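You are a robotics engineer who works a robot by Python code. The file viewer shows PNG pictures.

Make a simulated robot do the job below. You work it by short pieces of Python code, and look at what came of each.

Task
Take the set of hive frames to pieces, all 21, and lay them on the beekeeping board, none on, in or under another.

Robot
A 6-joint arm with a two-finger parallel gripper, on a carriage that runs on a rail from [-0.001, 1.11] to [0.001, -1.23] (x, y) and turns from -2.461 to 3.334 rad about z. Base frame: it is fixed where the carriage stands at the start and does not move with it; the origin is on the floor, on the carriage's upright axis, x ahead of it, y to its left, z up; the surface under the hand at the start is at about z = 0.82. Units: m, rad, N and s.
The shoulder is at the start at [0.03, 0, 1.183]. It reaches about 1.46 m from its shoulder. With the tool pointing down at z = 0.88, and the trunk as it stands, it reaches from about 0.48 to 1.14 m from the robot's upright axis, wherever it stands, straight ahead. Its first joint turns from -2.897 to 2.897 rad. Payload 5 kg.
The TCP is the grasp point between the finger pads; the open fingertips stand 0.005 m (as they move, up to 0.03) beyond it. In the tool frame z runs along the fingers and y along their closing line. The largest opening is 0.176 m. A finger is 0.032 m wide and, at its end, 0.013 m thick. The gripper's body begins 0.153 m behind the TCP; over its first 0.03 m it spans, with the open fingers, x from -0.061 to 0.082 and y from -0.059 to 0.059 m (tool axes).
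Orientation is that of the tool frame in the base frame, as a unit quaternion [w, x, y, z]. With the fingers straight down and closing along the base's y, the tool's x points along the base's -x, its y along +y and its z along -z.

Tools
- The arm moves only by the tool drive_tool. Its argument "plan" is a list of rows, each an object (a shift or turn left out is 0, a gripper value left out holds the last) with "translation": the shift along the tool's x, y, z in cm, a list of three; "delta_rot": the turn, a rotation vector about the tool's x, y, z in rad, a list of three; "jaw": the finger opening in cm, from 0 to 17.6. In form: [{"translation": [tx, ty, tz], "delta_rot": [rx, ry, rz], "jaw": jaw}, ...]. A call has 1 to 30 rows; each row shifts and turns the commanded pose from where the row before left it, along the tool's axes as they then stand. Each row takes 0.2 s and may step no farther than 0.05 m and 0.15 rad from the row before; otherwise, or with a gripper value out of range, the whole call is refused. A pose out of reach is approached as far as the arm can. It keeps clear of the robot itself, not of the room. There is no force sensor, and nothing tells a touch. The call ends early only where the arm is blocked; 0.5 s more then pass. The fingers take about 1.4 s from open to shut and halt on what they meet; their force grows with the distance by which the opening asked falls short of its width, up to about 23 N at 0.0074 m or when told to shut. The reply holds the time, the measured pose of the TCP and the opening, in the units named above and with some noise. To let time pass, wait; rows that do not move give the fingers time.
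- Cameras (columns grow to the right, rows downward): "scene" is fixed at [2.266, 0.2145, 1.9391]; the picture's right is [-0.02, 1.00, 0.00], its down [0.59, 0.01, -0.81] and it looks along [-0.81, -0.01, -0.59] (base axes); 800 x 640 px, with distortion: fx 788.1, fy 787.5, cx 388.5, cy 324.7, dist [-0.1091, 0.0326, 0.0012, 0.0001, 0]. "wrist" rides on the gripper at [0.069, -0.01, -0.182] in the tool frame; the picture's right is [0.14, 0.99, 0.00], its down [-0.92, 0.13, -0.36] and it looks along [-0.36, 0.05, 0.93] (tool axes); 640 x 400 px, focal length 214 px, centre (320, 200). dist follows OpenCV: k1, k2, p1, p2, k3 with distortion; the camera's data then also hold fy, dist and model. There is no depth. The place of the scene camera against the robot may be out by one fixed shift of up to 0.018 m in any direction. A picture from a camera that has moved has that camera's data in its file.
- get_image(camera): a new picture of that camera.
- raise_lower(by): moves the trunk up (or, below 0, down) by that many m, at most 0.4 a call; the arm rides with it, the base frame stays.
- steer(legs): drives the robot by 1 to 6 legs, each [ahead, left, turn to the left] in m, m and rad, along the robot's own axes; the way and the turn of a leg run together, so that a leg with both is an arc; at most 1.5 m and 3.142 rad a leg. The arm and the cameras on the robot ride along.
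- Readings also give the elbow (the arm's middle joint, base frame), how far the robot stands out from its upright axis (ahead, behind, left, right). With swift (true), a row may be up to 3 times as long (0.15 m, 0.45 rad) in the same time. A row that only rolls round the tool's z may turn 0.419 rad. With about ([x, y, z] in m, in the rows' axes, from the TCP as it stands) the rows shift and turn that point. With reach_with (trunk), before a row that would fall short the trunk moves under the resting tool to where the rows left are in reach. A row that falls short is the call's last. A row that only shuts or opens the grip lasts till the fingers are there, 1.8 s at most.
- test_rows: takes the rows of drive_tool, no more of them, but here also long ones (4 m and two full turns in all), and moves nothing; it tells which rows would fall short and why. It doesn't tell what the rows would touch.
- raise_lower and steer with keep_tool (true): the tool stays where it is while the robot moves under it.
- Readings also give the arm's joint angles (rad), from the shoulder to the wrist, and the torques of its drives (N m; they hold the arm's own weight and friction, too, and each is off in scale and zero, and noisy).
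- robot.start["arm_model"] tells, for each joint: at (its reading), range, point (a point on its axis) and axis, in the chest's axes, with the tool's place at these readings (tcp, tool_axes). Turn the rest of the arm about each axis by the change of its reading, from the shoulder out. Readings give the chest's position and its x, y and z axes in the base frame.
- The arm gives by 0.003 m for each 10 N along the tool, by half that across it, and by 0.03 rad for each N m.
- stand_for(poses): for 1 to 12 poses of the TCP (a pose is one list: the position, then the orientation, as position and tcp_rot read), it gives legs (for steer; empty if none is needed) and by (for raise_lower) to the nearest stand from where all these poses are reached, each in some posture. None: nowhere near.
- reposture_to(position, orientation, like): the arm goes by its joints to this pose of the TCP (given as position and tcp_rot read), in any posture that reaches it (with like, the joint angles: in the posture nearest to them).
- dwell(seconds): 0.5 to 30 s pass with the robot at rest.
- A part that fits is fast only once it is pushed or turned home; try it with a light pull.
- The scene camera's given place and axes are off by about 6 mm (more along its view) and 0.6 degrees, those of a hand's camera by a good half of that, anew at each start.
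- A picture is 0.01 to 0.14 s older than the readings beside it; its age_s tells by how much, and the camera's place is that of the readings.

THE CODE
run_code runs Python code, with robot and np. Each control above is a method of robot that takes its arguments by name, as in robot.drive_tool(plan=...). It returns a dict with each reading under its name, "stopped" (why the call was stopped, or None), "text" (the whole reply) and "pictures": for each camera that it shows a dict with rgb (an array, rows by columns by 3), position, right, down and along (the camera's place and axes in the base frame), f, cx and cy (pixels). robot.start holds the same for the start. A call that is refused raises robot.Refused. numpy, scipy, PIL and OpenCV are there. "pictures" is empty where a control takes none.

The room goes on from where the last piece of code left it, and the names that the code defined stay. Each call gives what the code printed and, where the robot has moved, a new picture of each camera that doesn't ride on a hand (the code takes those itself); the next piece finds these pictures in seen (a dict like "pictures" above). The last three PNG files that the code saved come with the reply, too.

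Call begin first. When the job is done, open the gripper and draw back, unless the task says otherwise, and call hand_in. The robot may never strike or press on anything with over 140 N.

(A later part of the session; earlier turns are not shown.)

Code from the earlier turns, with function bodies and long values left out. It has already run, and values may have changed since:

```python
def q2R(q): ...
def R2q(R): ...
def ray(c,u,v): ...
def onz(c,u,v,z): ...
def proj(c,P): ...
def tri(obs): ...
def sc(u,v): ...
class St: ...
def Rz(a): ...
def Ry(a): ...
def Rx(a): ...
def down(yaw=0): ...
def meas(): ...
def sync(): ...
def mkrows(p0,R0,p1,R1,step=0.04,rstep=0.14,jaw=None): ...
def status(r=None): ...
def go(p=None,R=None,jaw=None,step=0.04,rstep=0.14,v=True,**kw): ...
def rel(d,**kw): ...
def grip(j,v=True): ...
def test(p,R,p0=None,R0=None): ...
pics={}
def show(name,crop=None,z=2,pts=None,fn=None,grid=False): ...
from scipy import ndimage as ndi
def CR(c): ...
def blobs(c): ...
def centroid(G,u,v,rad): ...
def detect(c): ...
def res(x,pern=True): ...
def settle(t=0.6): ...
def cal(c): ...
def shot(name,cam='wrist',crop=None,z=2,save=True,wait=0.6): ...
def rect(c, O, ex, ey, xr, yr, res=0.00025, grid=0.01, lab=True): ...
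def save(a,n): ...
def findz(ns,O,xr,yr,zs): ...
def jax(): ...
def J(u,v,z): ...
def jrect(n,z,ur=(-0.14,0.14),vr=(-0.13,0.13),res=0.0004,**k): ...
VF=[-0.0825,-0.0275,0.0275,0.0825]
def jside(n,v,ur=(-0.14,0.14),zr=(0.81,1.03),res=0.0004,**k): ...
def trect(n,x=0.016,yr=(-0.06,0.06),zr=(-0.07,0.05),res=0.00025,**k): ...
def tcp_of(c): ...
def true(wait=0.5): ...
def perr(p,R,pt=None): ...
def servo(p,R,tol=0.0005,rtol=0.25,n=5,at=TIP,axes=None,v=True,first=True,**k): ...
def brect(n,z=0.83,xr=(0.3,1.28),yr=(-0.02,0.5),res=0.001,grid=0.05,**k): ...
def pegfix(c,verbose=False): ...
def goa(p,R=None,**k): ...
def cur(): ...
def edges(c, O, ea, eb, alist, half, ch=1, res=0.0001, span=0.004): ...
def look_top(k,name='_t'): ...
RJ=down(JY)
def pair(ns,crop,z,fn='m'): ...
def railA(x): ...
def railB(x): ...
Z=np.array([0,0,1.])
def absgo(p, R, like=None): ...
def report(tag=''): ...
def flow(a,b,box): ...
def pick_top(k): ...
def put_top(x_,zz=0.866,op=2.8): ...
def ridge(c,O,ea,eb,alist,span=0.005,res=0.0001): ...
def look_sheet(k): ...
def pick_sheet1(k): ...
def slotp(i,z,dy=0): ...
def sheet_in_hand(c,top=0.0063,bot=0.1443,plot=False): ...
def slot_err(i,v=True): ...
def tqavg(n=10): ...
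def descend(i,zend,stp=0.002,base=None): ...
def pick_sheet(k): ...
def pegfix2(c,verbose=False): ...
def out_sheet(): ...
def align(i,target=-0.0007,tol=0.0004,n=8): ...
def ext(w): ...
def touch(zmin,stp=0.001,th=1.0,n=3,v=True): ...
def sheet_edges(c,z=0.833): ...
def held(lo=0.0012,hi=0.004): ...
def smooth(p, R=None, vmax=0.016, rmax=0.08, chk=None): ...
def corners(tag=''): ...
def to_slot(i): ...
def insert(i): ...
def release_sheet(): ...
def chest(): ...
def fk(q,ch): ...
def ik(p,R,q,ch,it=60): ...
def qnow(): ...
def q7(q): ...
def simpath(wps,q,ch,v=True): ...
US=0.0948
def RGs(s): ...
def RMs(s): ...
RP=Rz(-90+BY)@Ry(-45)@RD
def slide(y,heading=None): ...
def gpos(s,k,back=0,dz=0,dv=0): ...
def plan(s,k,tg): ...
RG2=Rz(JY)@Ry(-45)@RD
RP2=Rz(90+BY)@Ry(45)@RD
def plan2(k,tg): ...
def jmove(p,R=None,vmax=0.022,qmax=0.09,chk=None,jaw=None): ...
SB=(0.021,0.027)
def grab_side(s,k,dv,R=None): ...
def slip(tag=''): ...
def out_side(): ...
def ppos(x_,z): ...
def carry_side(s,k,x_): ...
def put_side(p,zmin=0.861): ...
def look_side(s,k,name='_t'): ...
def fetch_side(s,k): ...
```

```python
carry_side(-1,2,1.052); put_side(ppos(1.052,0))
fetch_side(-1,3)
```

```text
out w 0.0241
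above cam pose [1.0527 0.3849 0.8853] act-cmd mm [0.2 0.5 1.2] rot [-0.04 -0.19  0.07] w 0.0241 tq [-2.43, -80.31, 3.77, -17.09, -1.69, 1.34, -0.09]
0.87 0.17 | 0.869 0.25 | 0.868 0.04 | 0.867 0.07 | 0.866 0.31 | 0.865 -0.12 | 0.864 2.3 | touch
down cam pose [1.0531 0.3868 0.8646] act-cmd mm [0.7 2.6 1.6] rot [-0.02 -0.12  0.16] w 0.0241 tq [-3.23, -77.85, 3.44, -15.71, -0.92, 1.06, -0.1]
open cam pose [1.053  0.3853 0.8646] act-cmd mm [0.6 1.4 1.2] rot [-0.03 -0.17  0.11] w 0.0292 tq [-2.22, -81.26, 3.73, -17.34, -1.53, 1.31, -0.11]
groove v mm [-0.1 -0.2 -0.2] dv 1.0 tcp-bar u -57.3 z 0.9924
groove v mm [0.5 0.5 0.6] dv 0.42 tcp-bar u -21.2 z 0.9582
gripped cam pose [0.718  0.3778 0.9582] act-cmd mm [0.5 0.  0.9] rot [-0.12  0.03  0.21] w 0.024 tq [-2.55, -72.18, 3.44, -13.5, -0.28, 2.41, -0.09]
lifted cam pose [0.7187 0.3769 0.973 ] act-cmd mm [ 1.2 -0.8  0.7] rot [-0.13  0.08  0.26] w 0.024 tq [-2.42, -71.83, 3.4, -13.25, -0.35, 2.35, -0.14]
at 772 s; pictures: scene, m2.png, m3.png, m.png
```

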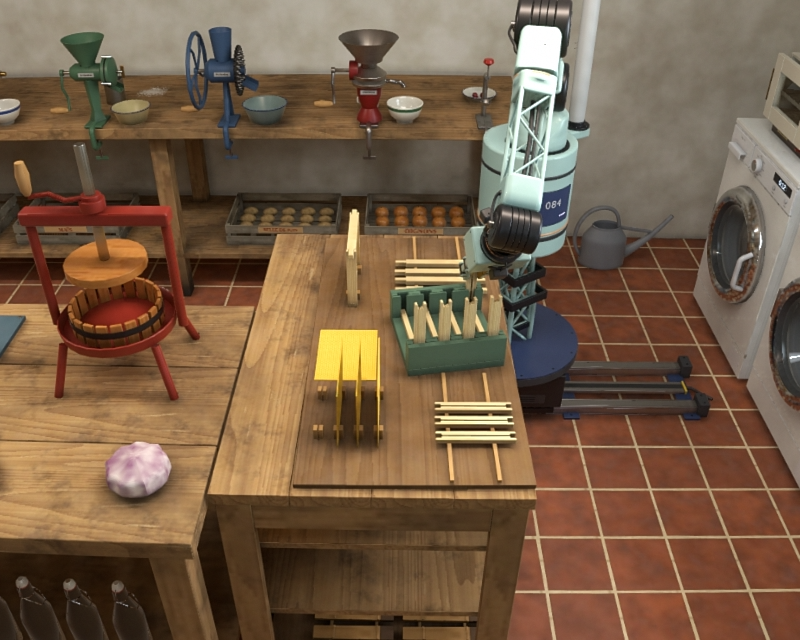

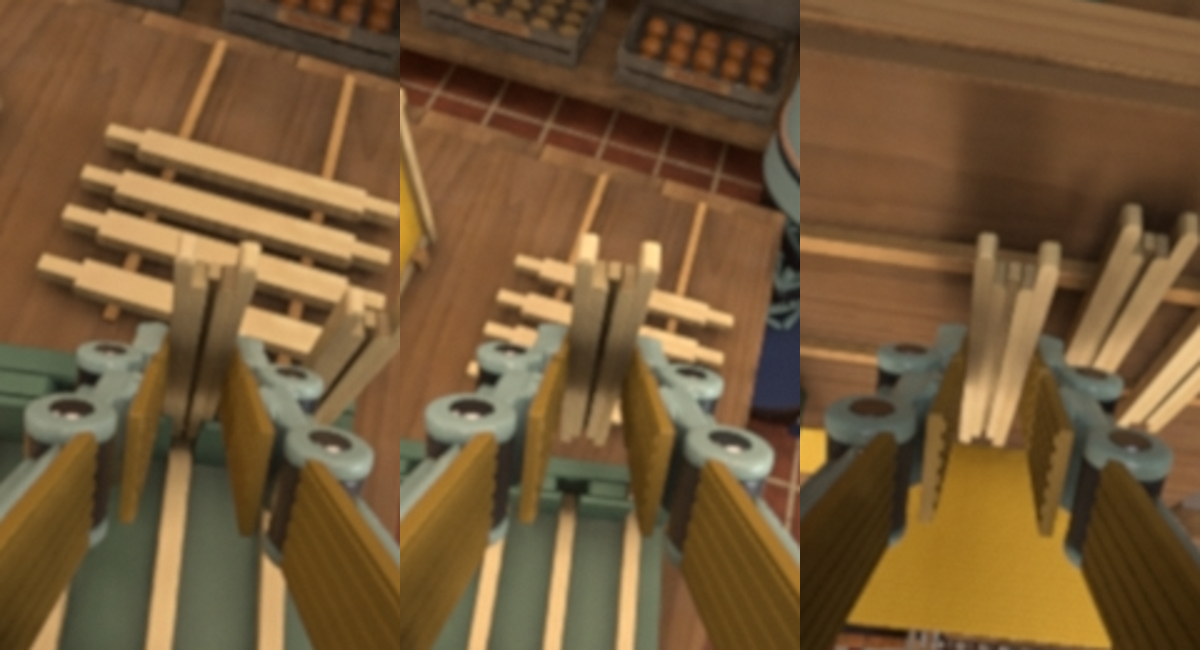

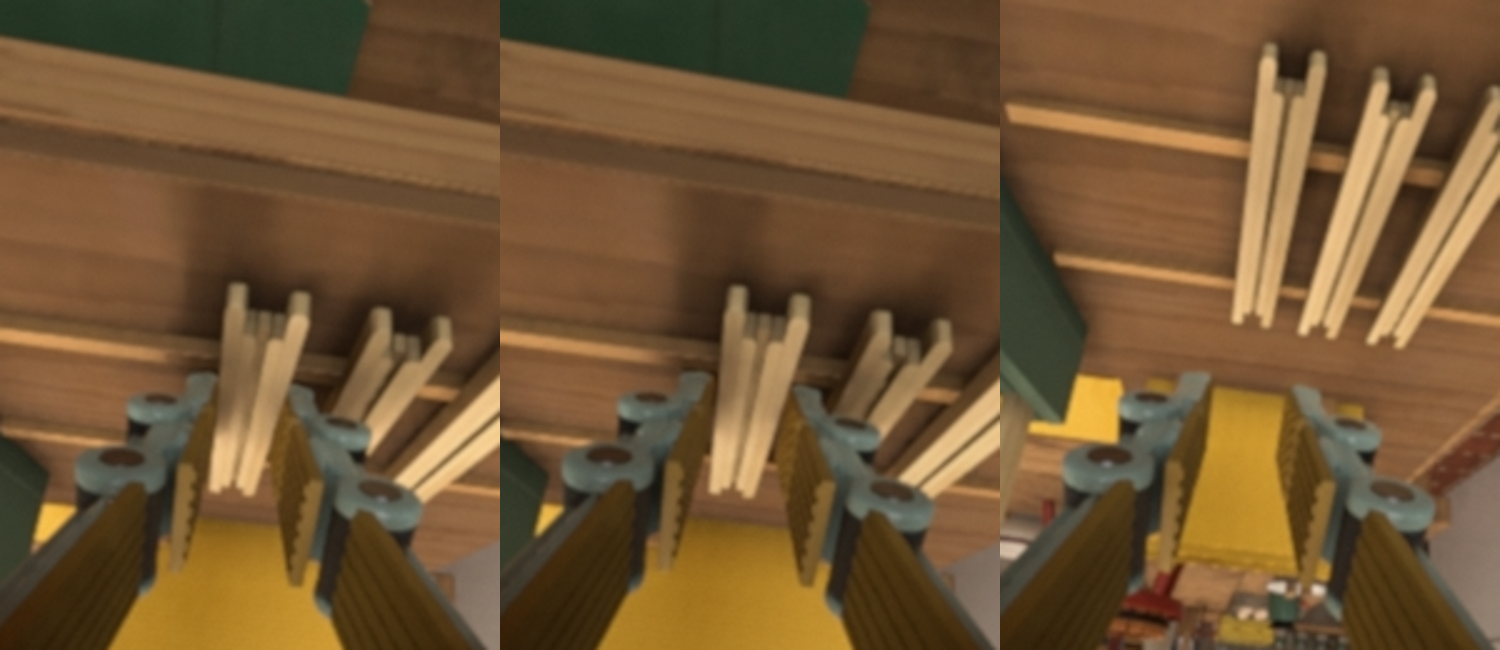

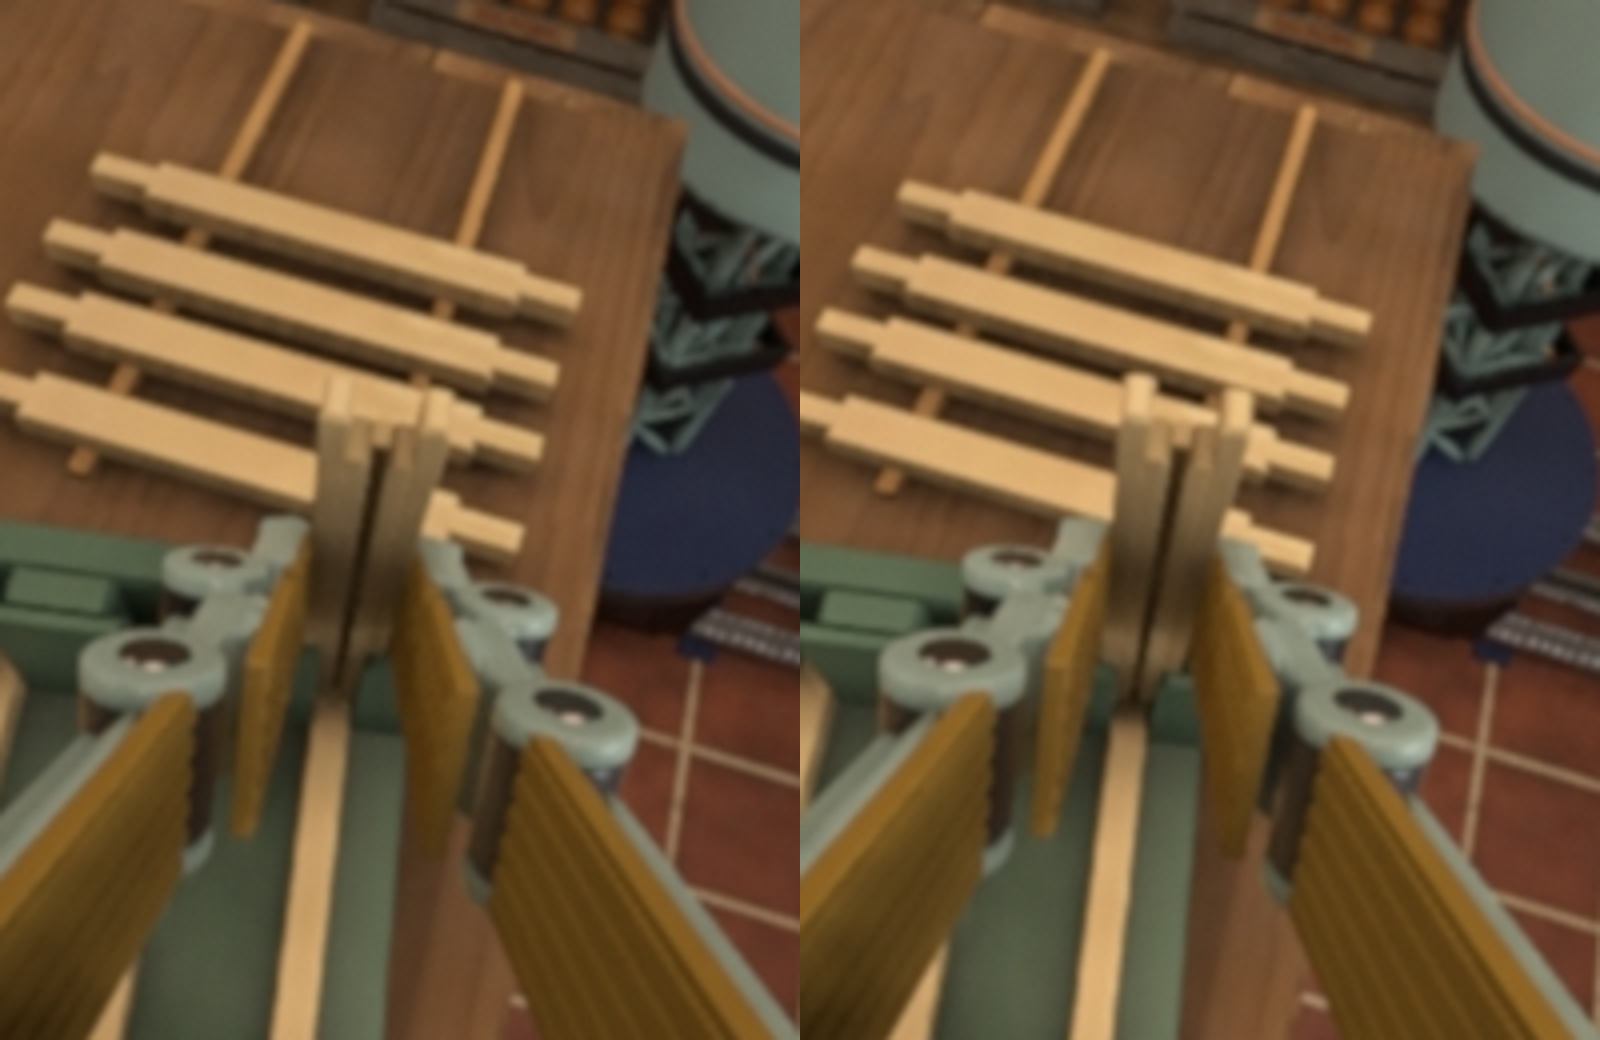

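```python
carry_side(-1,3,1.008); put_side(ppos(1.008,0))
fetch_side(1,3)
```

```text
out w 0.024
above cam pose [1.0082 0.383  0.8851] act-cmd mm [ 0.  -0.6  0.5] rot [ 0.06  0.18 -0.11] w 0.024 tq [-2.96, -77.85, 3.69, -15.42, -1.55, 1.44, -0.16]
0.87 0.06 | 0.869 0.17 | 0.868 -0.12 | 0.867 -0.21 | 0.866 -0.19 | 0.865 1.07 | 0.864 2.69 | touch
down cam pose [1.0081 0.3845 0.8653] act-cmd mm [-0.3  0.3  2. ] rot [-0.    0.18 -0.09] w 0.024 tq [-2.92, -75.47, 3.54, -14.44, -0.82, 1.09, -0.09]
open cam pose [1.0086 0.3831 0.8642] act-cmd mm [ 0.1 -0.4  1. ] rot [ 0.    0.12 -0.08] w 0.0293 tq [-2.44, -77.84, 3.8, -15.59, -1.38, 1.5, -0.14]
groove v mm [-1.2 -1.3 -1.3] dv -0.29 tcp-bar u -56.0 z 0.9931
groove v mm [-0.2 -0.1 -0.1] dv 0.19 tcp-bar u -21.4 z 0.9583
gripped cam pose [0.8625 0.4052 0.9583] act-cmd mm [-1.2 -0.4  1. ] rot [ 0.01  0.24 -0.32] w 0.0238 tq [-2.56, -58.55, 4.01, -8.68, 0.76, 2.32, -0.1]
lifted cam pose [0.8627 0.4047 0.973 ] act-cmd mm [-0.6 -0.5  0.5] rot [-0.02  0.2  -0.34] w 0.0238 tq [-2.45, -57.9, 3.35, -9.59, 0.75, 2.34, -0.08]
at 834 s; pictures: scene, m2.png, m3.png, m.png
```

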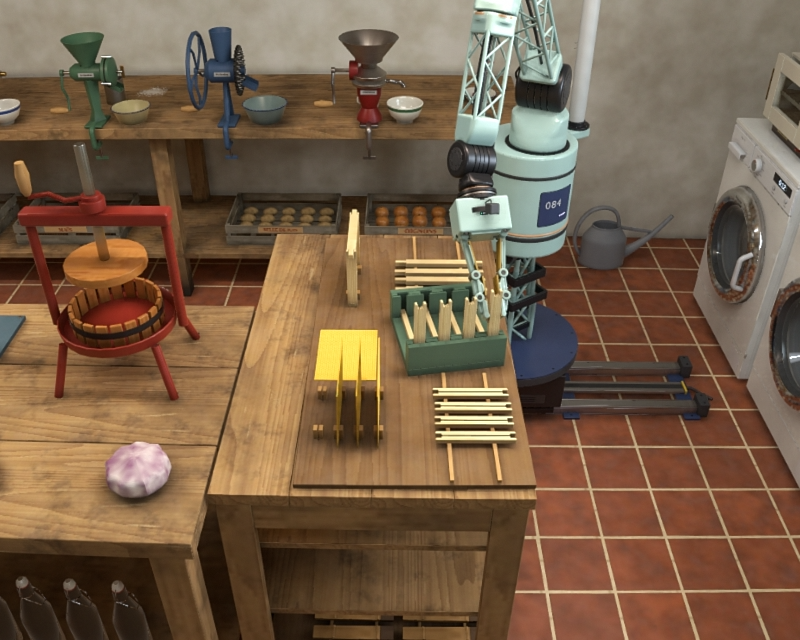

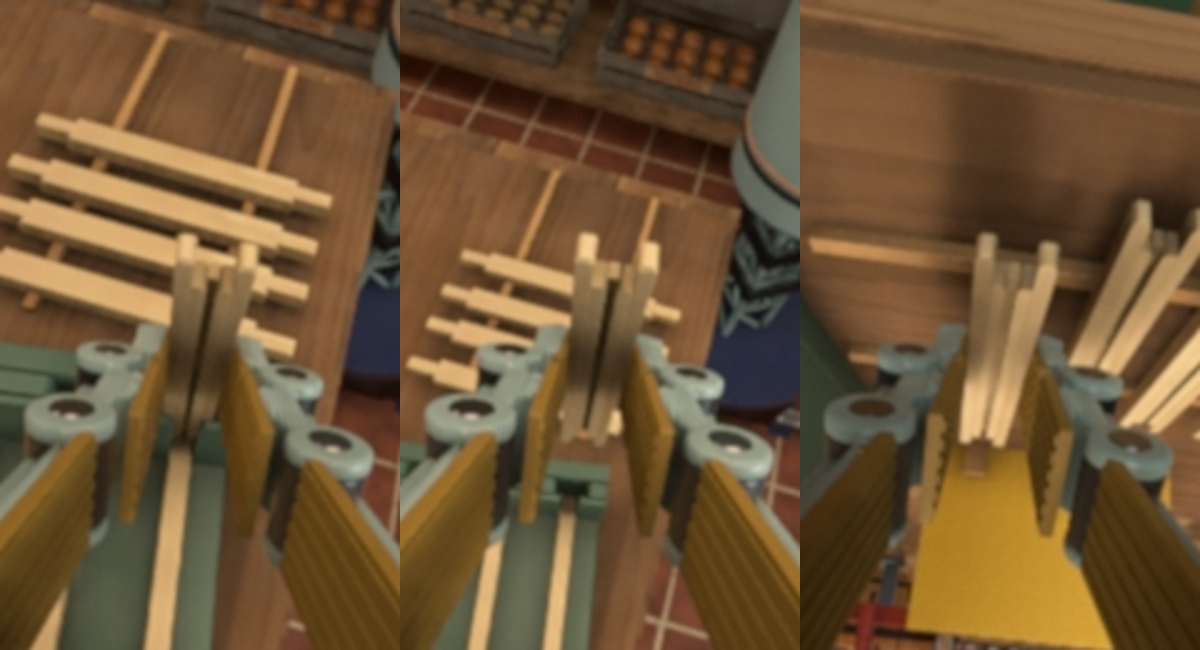

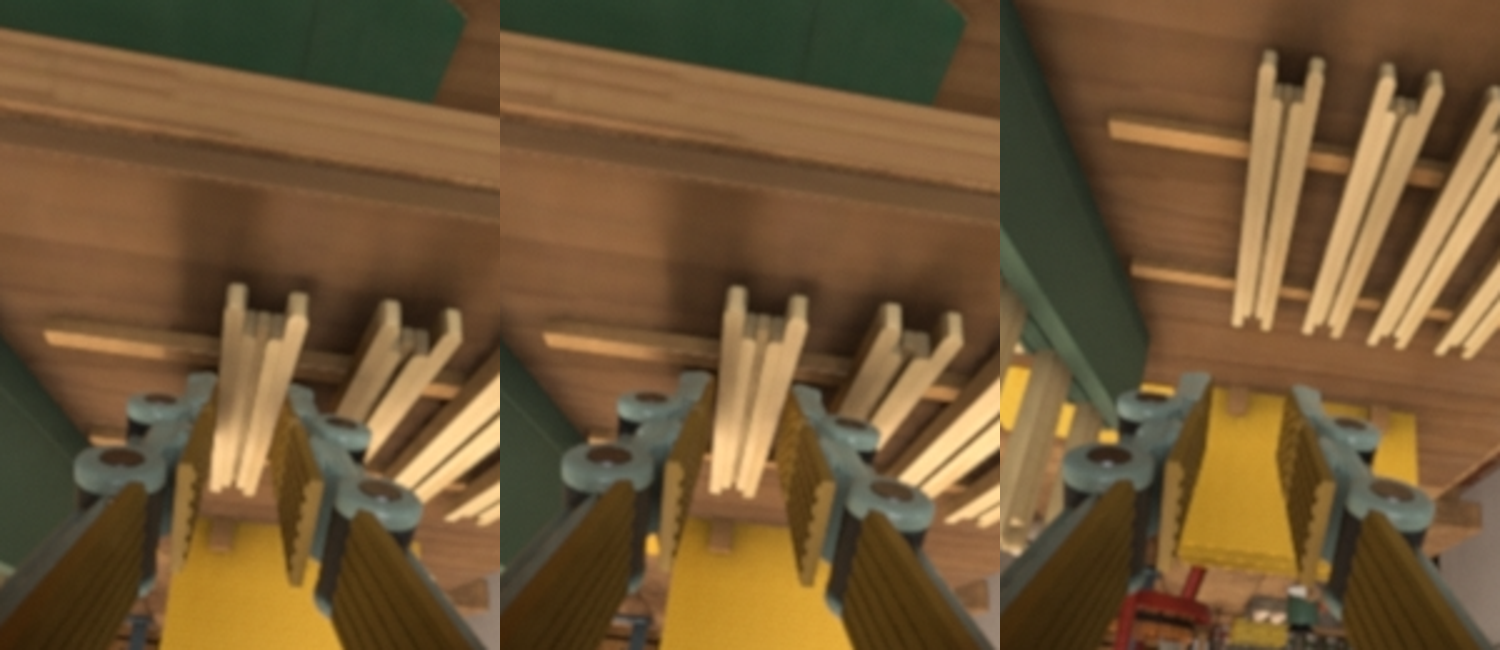

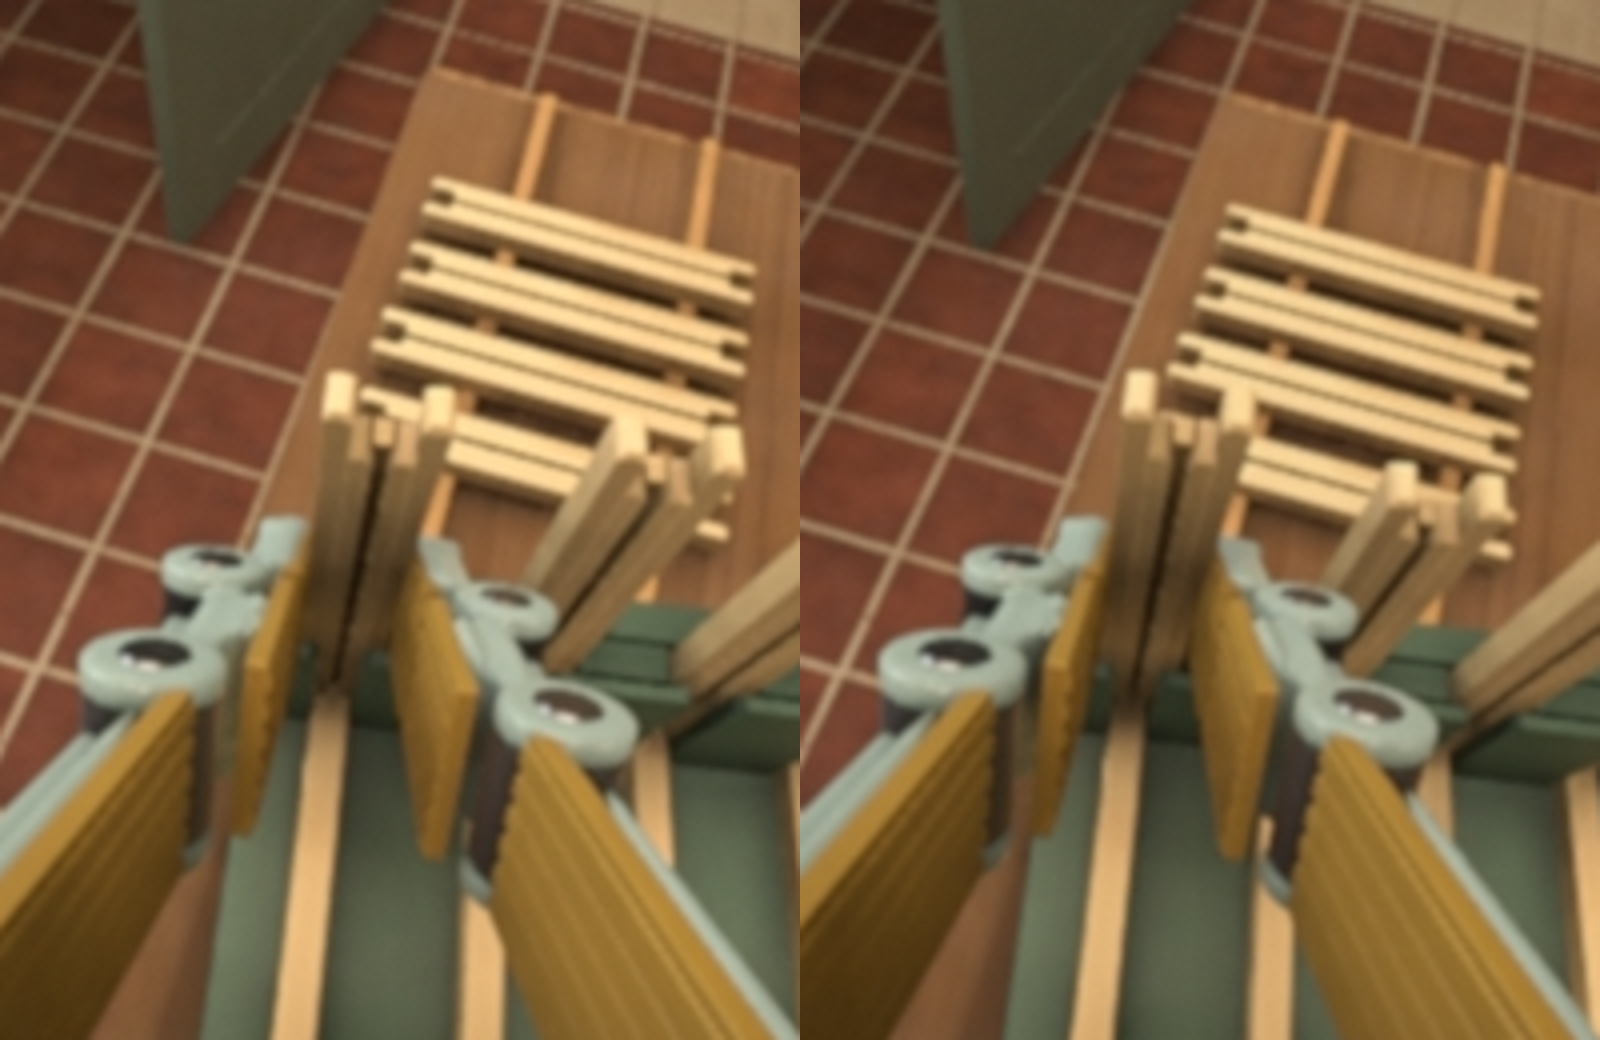

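```python
carry_side(1,3,0.964); put_side(ppos(0.964,0))
jmove([cur()[0],cur()[1],1.12])
jmove(J(0.05,0.03,1.17),RJ)
status()
```

```text
out w 0.0238
above cam pose [0.9636 0.3838 0.8849] act-cmd mm [-0.5  1.   0.7] rot [ 0.1  -0.04  0.07] w 0.0238 tq [-2.49, -75.2, 3.61, -14.35, -1.27, 1.78, -0.12]
0.87 0.02 | 0.869 0.19 | 0.868 0.13 | 0.867 -0.06 | 0.866 1.55 | touch
down cam pose [0.9641 0.384  0.8658] act-cmd mm [-0.5  0.7  0.7] rot [ 0.13 -0.12 -0.11] w 0.0238 tq [-2.85, -74.32, 3.63, -12.89, -0.84, 1.34, -0.19]
open cam pose [0.9625 0.3833 0.8645] act-cmd mm [-1.7  0.1 -0.2] rot [ 0.1  -0.06  0.02] w 0.029 tq [-2.19, -75.69, 3.86, -14.18, -1.2, 1.61, -0.06]
t 880.0 pos [0.8477 0.3507 1.171 ] err mm [-1.7  1.   1.5] rot err [ 0.   0.  -0.3] w 0.029 q [0.909, 0.644, 0.0, 1.393, -0.002, 1.105, -0.494] stop None
at 880 s; pictures: scene, m2.png, m3.png
```

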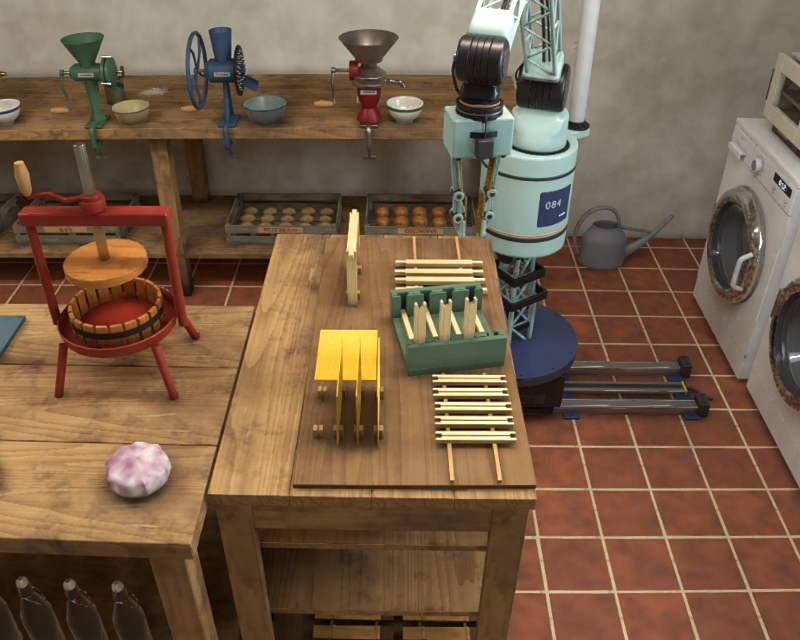

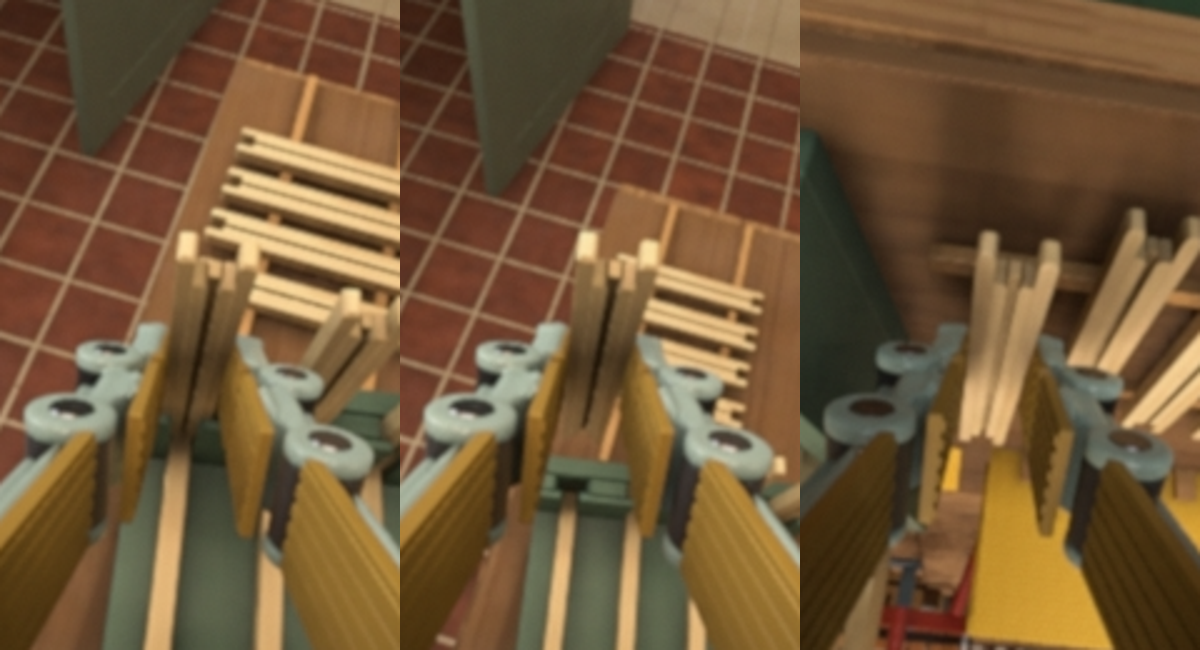

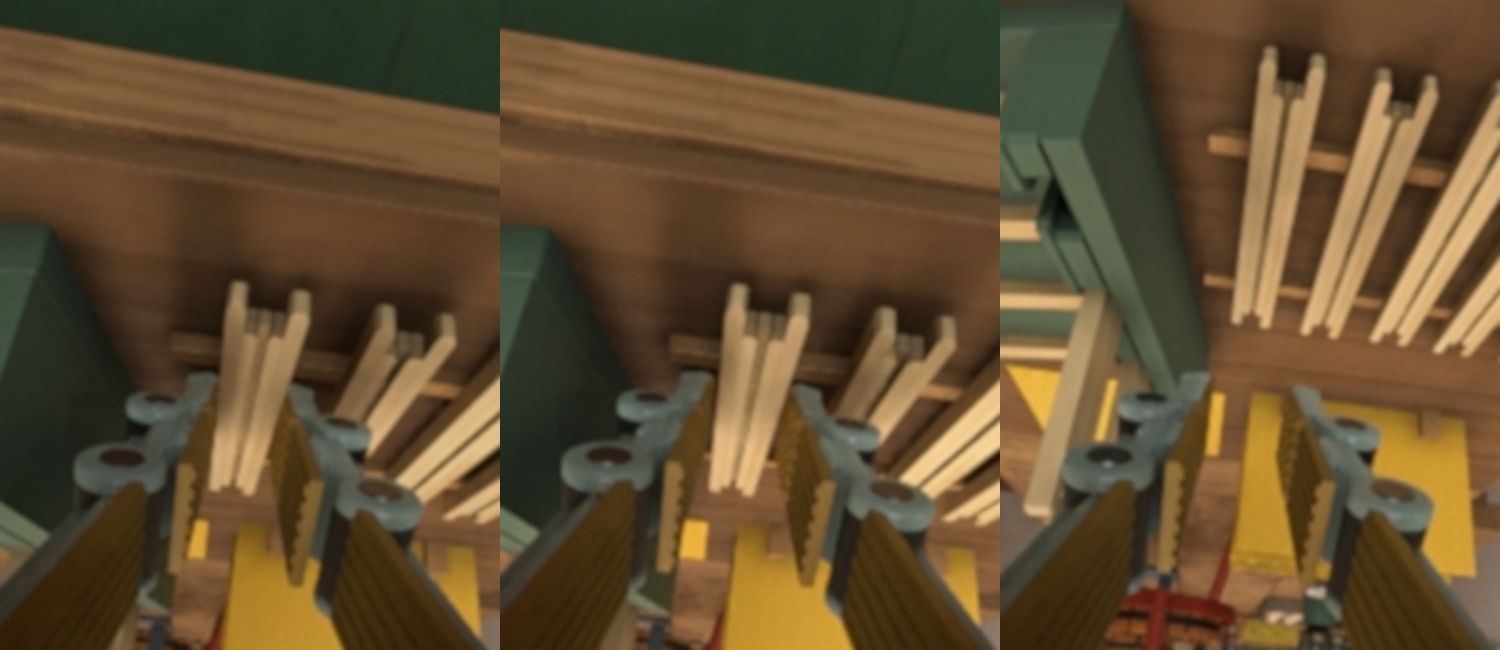

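```python
jmove(J(0.0,0.0,1.15),RJ,jaw=3.6)
slide(-0.25,0.9)
def RGs(s): return RG2
def RMs(s): return RJ
RP=RP2
def ppos(x_,z): return railA(x_)+np.array([0,0.028,z])
def fetch_side(s,k):
    jmove([cur()[0],cur()[1],max(1.10,cur()[2])])
    jmove(gpos(s,k,0.05,0.14),RMs(s),jaw=3.6)
    jmove(gpos(s,k,0.06,0.08),RGs(s))
    jmove(gpos(s,k,0.05),RGs(s)); status()
    dv,du=look_side(s,k); assert abs(dv)<0.0035
    show('_t',crop=(170,0,470,300),z=3,fn='m2')
    grab_side(s,k,dv*0.4)
def look_side(s,k,name='_t'):
    c=shot(name,save=False);eu,ev=jax();pa,Ra=tcp_of(c)
    O=J(s*(US-0.004),VF[k],0);vs=[]
    for z in (0.94,0.93,0.92):
        im=rect(c,O+z*Z,ev,Z,(-0.006,0.006),(-0.004,0.004),0.0001,grid=0)[:,:,1].astype(float).mean(0)
        vs.append(-0.006+np.argmin(ndi.gaussian_filter1d(im,4))*1e-4)
    tipc=pa+Ra@[0,0,0.02]
    dv=(O+np.median(vs)*ev-tipc)@ev
    print('groove v mm',np.round(np.array(vs)*1000,1),'dv',round(dv*1000,2),'tcp-bar u',round(s*((pa-J(s*US,0,0))@eu)*1000,1),'z',round(pa[2],4))
    return dv,0
fetch_side(1,2)
```

```text
None [0.0009, -0.2539, 0.597] [0.8062, 0.3105, 1.1507]
None [-0.0015, -0.2529, 0.895] [0.806, 0.3074, 1.1492]
t 903.0 pos [0.8065 0.312  1.1498] err mm [0.6 1.2 0.3] rot err [-0.36  0.2   0.17] w 0.0358 q [0.295, 0.803, 0.0, 1.117, -0.003, 1.225, 0.41] stop None
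t 912.5 pos [0.8396 0.3448 0.9924] err mm [ 0.6 -0.3 -0.5] rot err [ 0.24 -0.08 -0.32] w 0.0358 q [0.164, 0.808, 0.0, 1.761, -1.901, 0.398, 2.337] stop None
groove v mm [0.3 0.2 0.2] dv 0.8 tcp-bar u -55.4 z 0.9936
groove v mm [1.  1.1 1.1] dv 1.24 tcp-bar u -20.8 z 0.957
groove v mm [0.1 0.1 0.1] dv -0.29 tcp-bar u -20.2 z 0.9576
gripped cam pose [0.8739 0.3519 0.9575] act-cmd mm [ 0.7 -0.7  0.6] rot [ 0.26 -0.   -0.31] w 0.0241 tq [-2.64, -68.34, 3.78, -14.05, -0.22, 1.77, -0.16]
lifted cam pose [0.8741 0.3523 0.9731] act-cmd mm [ 0.2 -1.   0.4] rot [ 0.27  0.05 -0.31] w 0.0241 tq [-2.86, -67.95, 3.51, -14.51, -0.4, 1.65, -0.13]
at 922 s; pictures: scene, m2.png, m.png
```

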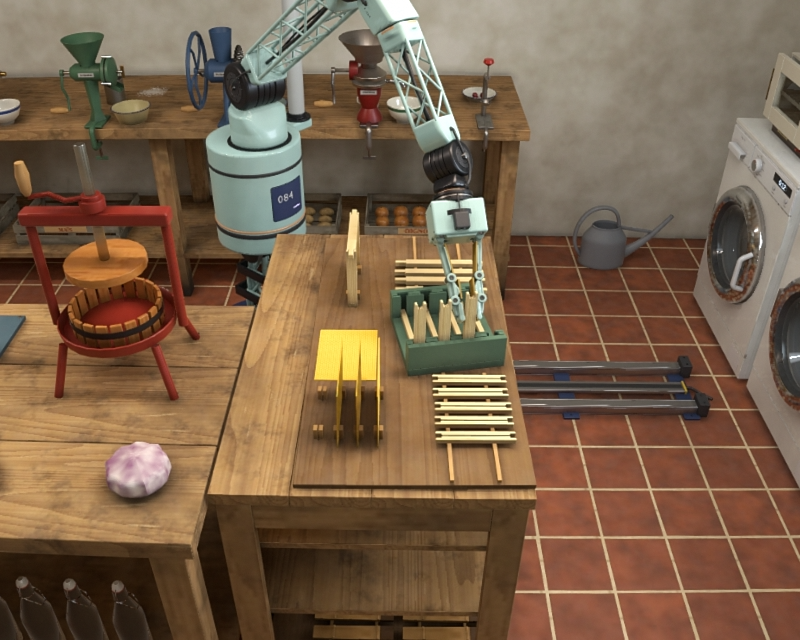

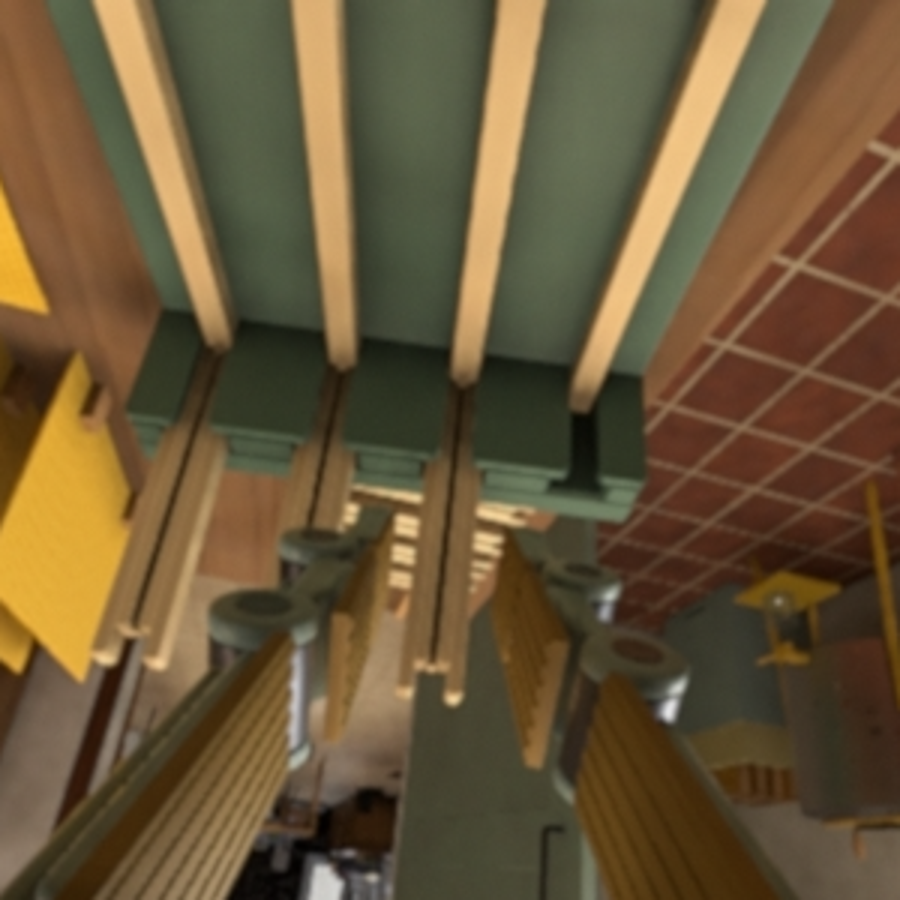

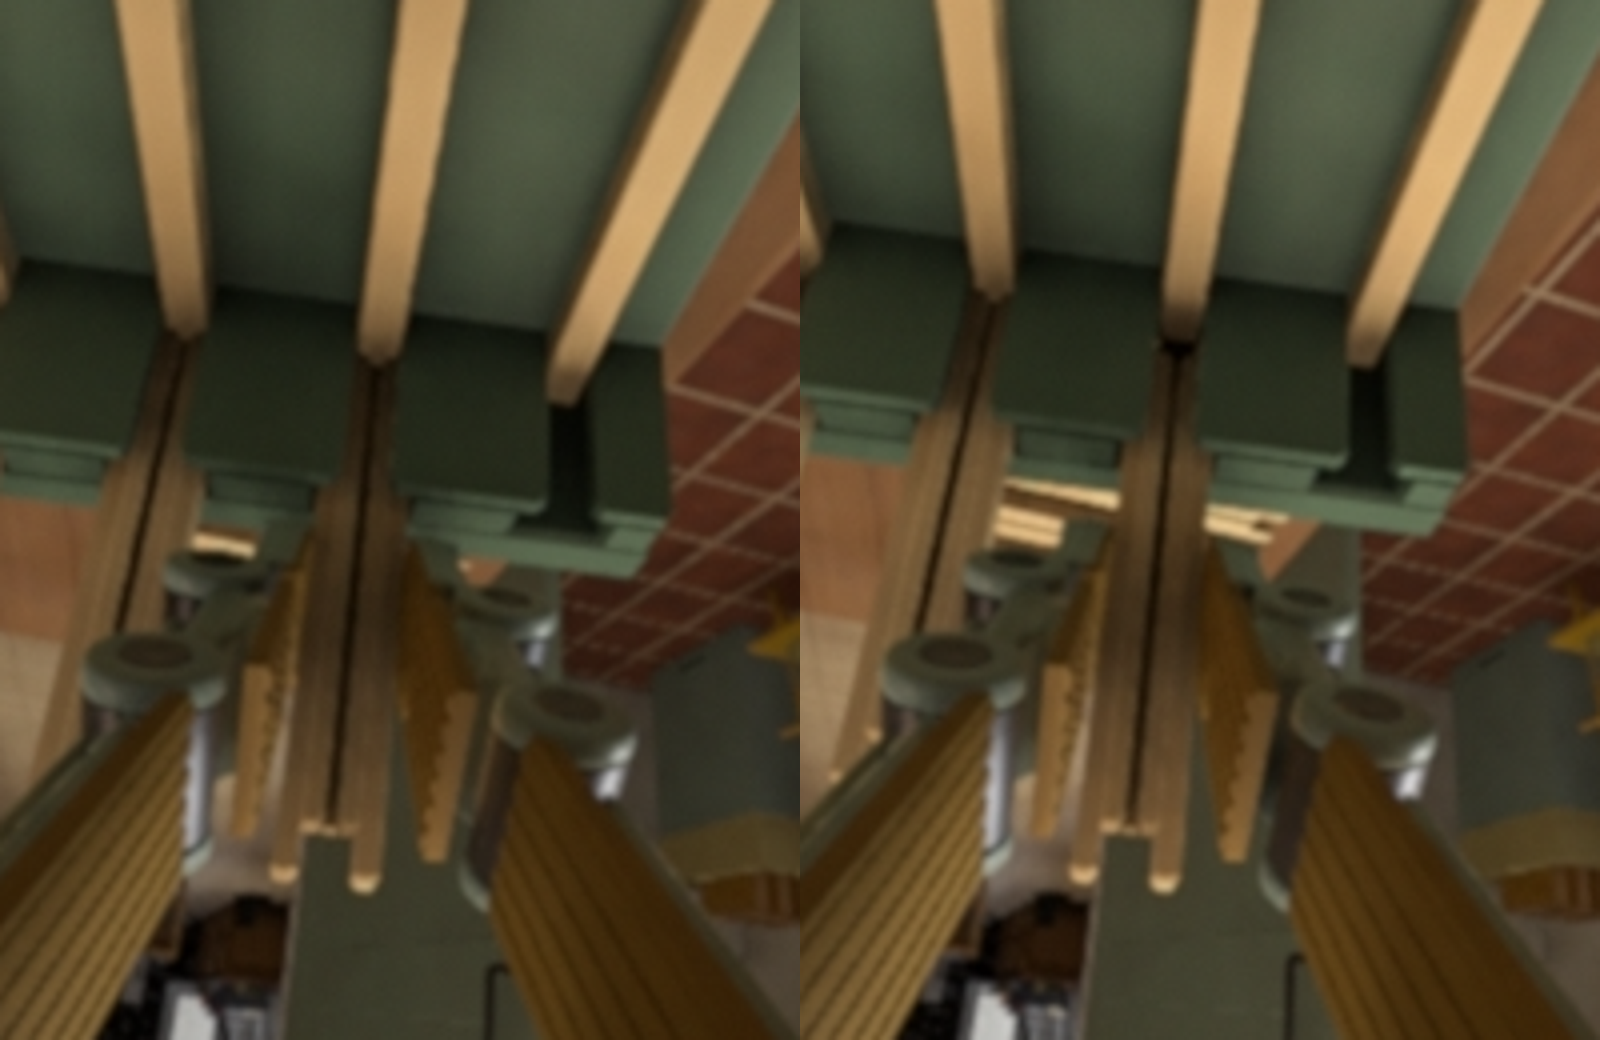

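```python
def carry_side(s,k,x_):
    out_side()
    jmove(gpos(s,k,0,0.18)-0.04*jax()[0],RMs(s),chk=SB)
    jmove(ppos(x_,1.06),RP,chk=SB)
    jmove(ppos(x_,0.885),RP,chk=SB); pics['t4']=report('above')
    pair(['t1','t2','t4'],(240,40,400,300),2.5,'m2')
carry_side(1,2,0.441)
show('t4',crop=(170,0,470,300),z=3.5)
```

```text
out w 0.0241
above cam pose [0.4428 0.3325 0.8834] act-cmd mm [ 1.3 -0.8 -0.5] rot [0.   0.1  0.05] w 0.0241 tq [-2.84, -71.27, 3.75, -10.86, -0.32, 2.44, -0.15]
at 941 s; pictures: scene, m2.png, t4.png
```

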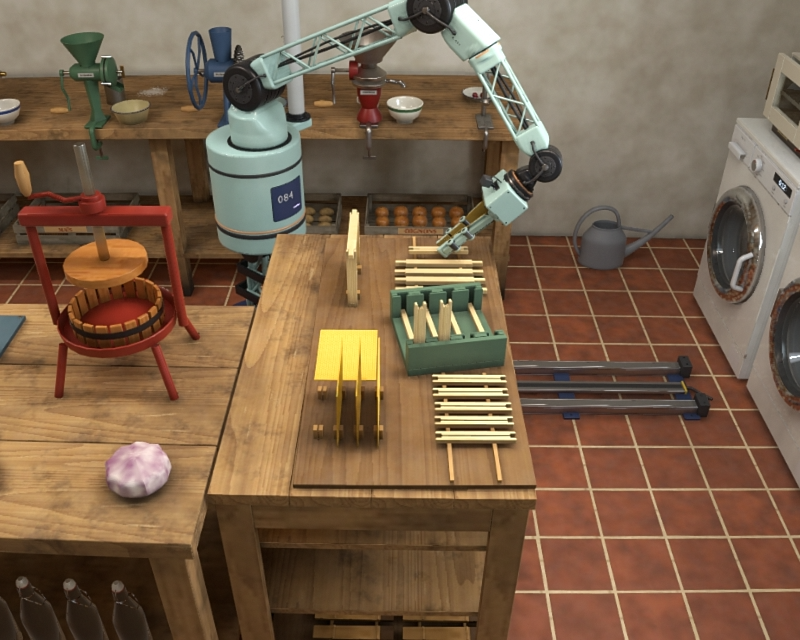

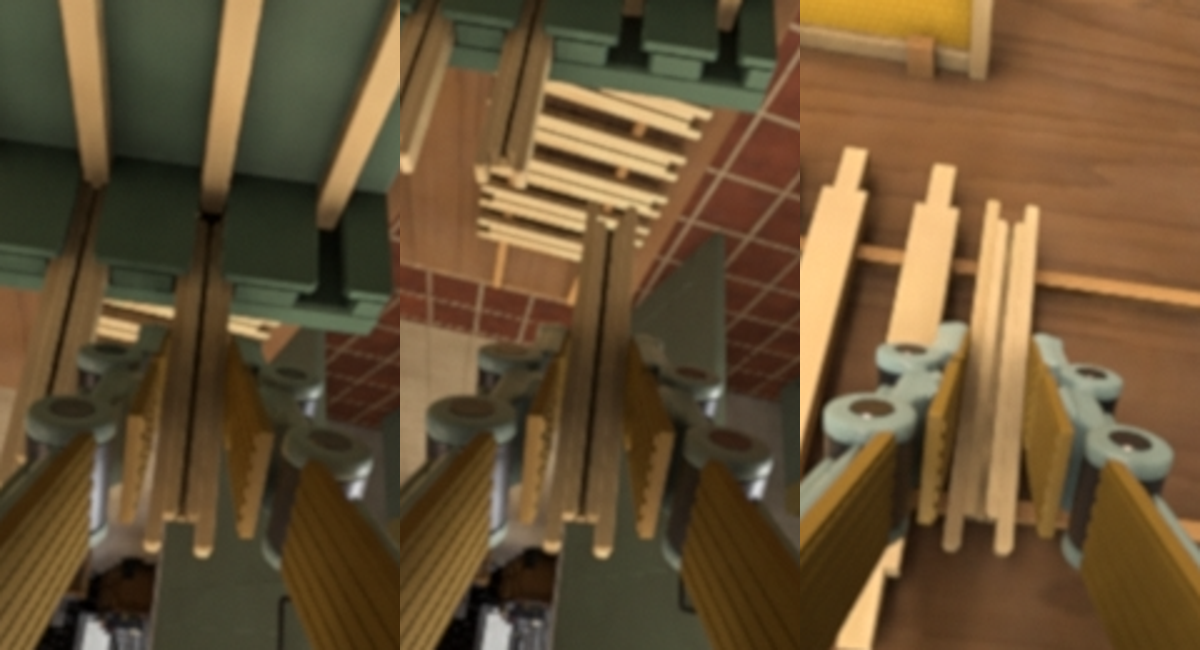

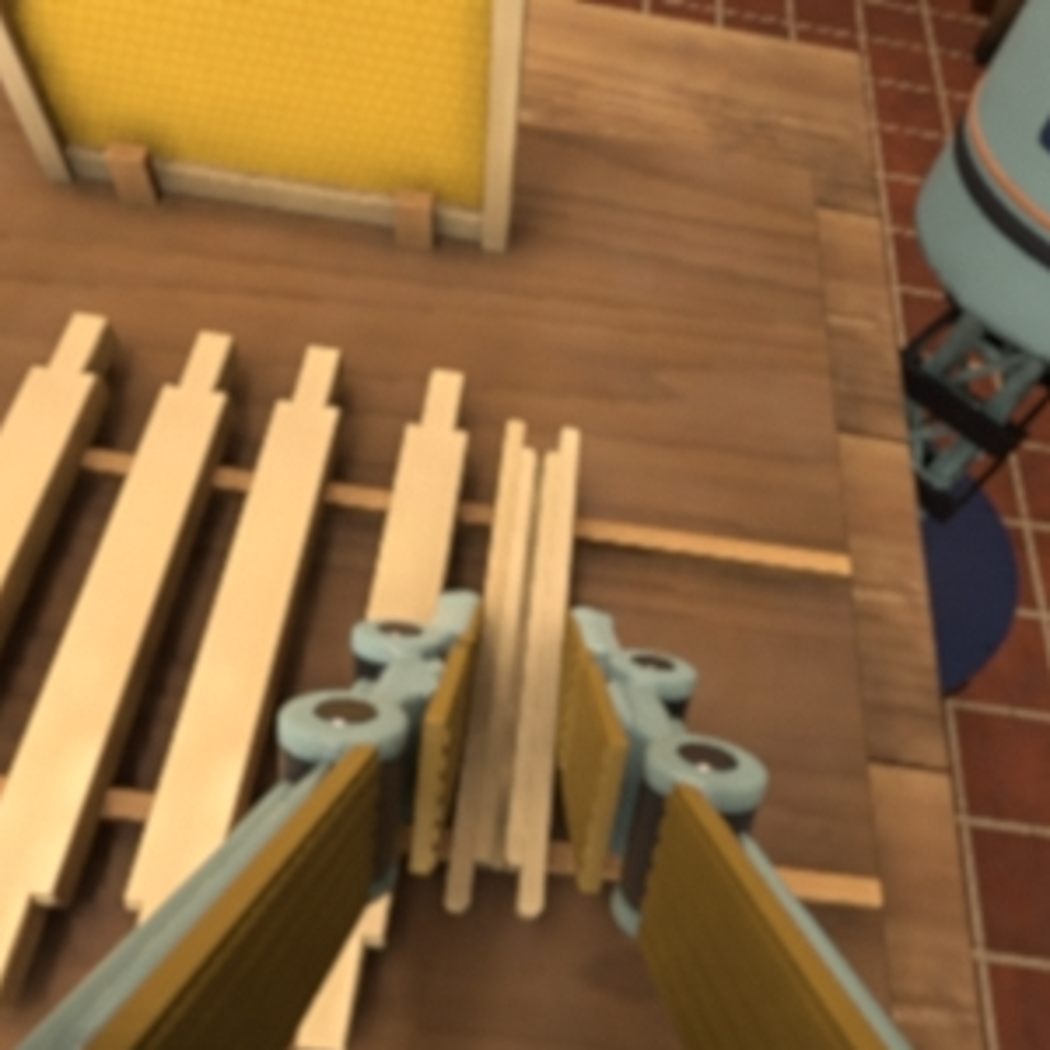

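```python
put_side(ppos(0.440,0))
fetch_side(1,1)
```

```text
0.87 -0.42 | 0.869 -0.41 | 0.868 -0.13 | 0.867 -0.54 | 0.866 -0.4 | 0.865 -0.68 | 0.864 1.28 | touch
down cam pose [0.4409 0.3334 0.865 ] act-cmd mm [ 0.6 -0.1  1.7] rot [-0.05 -0.03 -0.06] w 0.0241 tq [-2.89, -69.97, 3.21, -10.26, -0.18, 1.77, -0.23]
open cam pose [0.4408 0.3326 0.8633] act-cmd mm [ 0.2 -0.6  0.4] rot [-0.07 -0.07 -0.03] w 0.0292 tq [-2.52, -71.58, 3.83, -10.57, -0.36, 2.35, -0.17]
t 974.7 pos [0.8499 0.2916 0.9933] err mm [0.6 0.5 0.4] rot err [0.   0.11 0.21] w 0.0359 q [0.229, 0.782, 0.0, 1.831, -2.087, 0.382, 2.47] stop None
groove v mm [0.6 0.7 0.5] dv 1.13 tcp-bar u -55.5 z 0.9932
groove v mm [1.1 1.1 1. ] dv 0.71 tcp-bar u -21.5 z 0.9567
gripped cam pose [0.8831 0.2976 0.9566] act-cmd mm [-0.3 -0.6 -0.4] rot [-0.09  0.15  0.33] w 0.0239 tq [-2.73, -67.02, 3.77, -13.54, -0.19, 1.96, -0.13]
lifted cam pose [0.8853 0.2965 0.9711] act-cmd mm [ 0.8 -1.4 -1.3] rot [-0.06  0.06  0.23] w 0.0239 tq [-2.51, -66.57, 3.71, -13.95, -0.28, 1.88, -0.16]
at 982 s; pictures: scene, m3.png, m2.png, m.png
```

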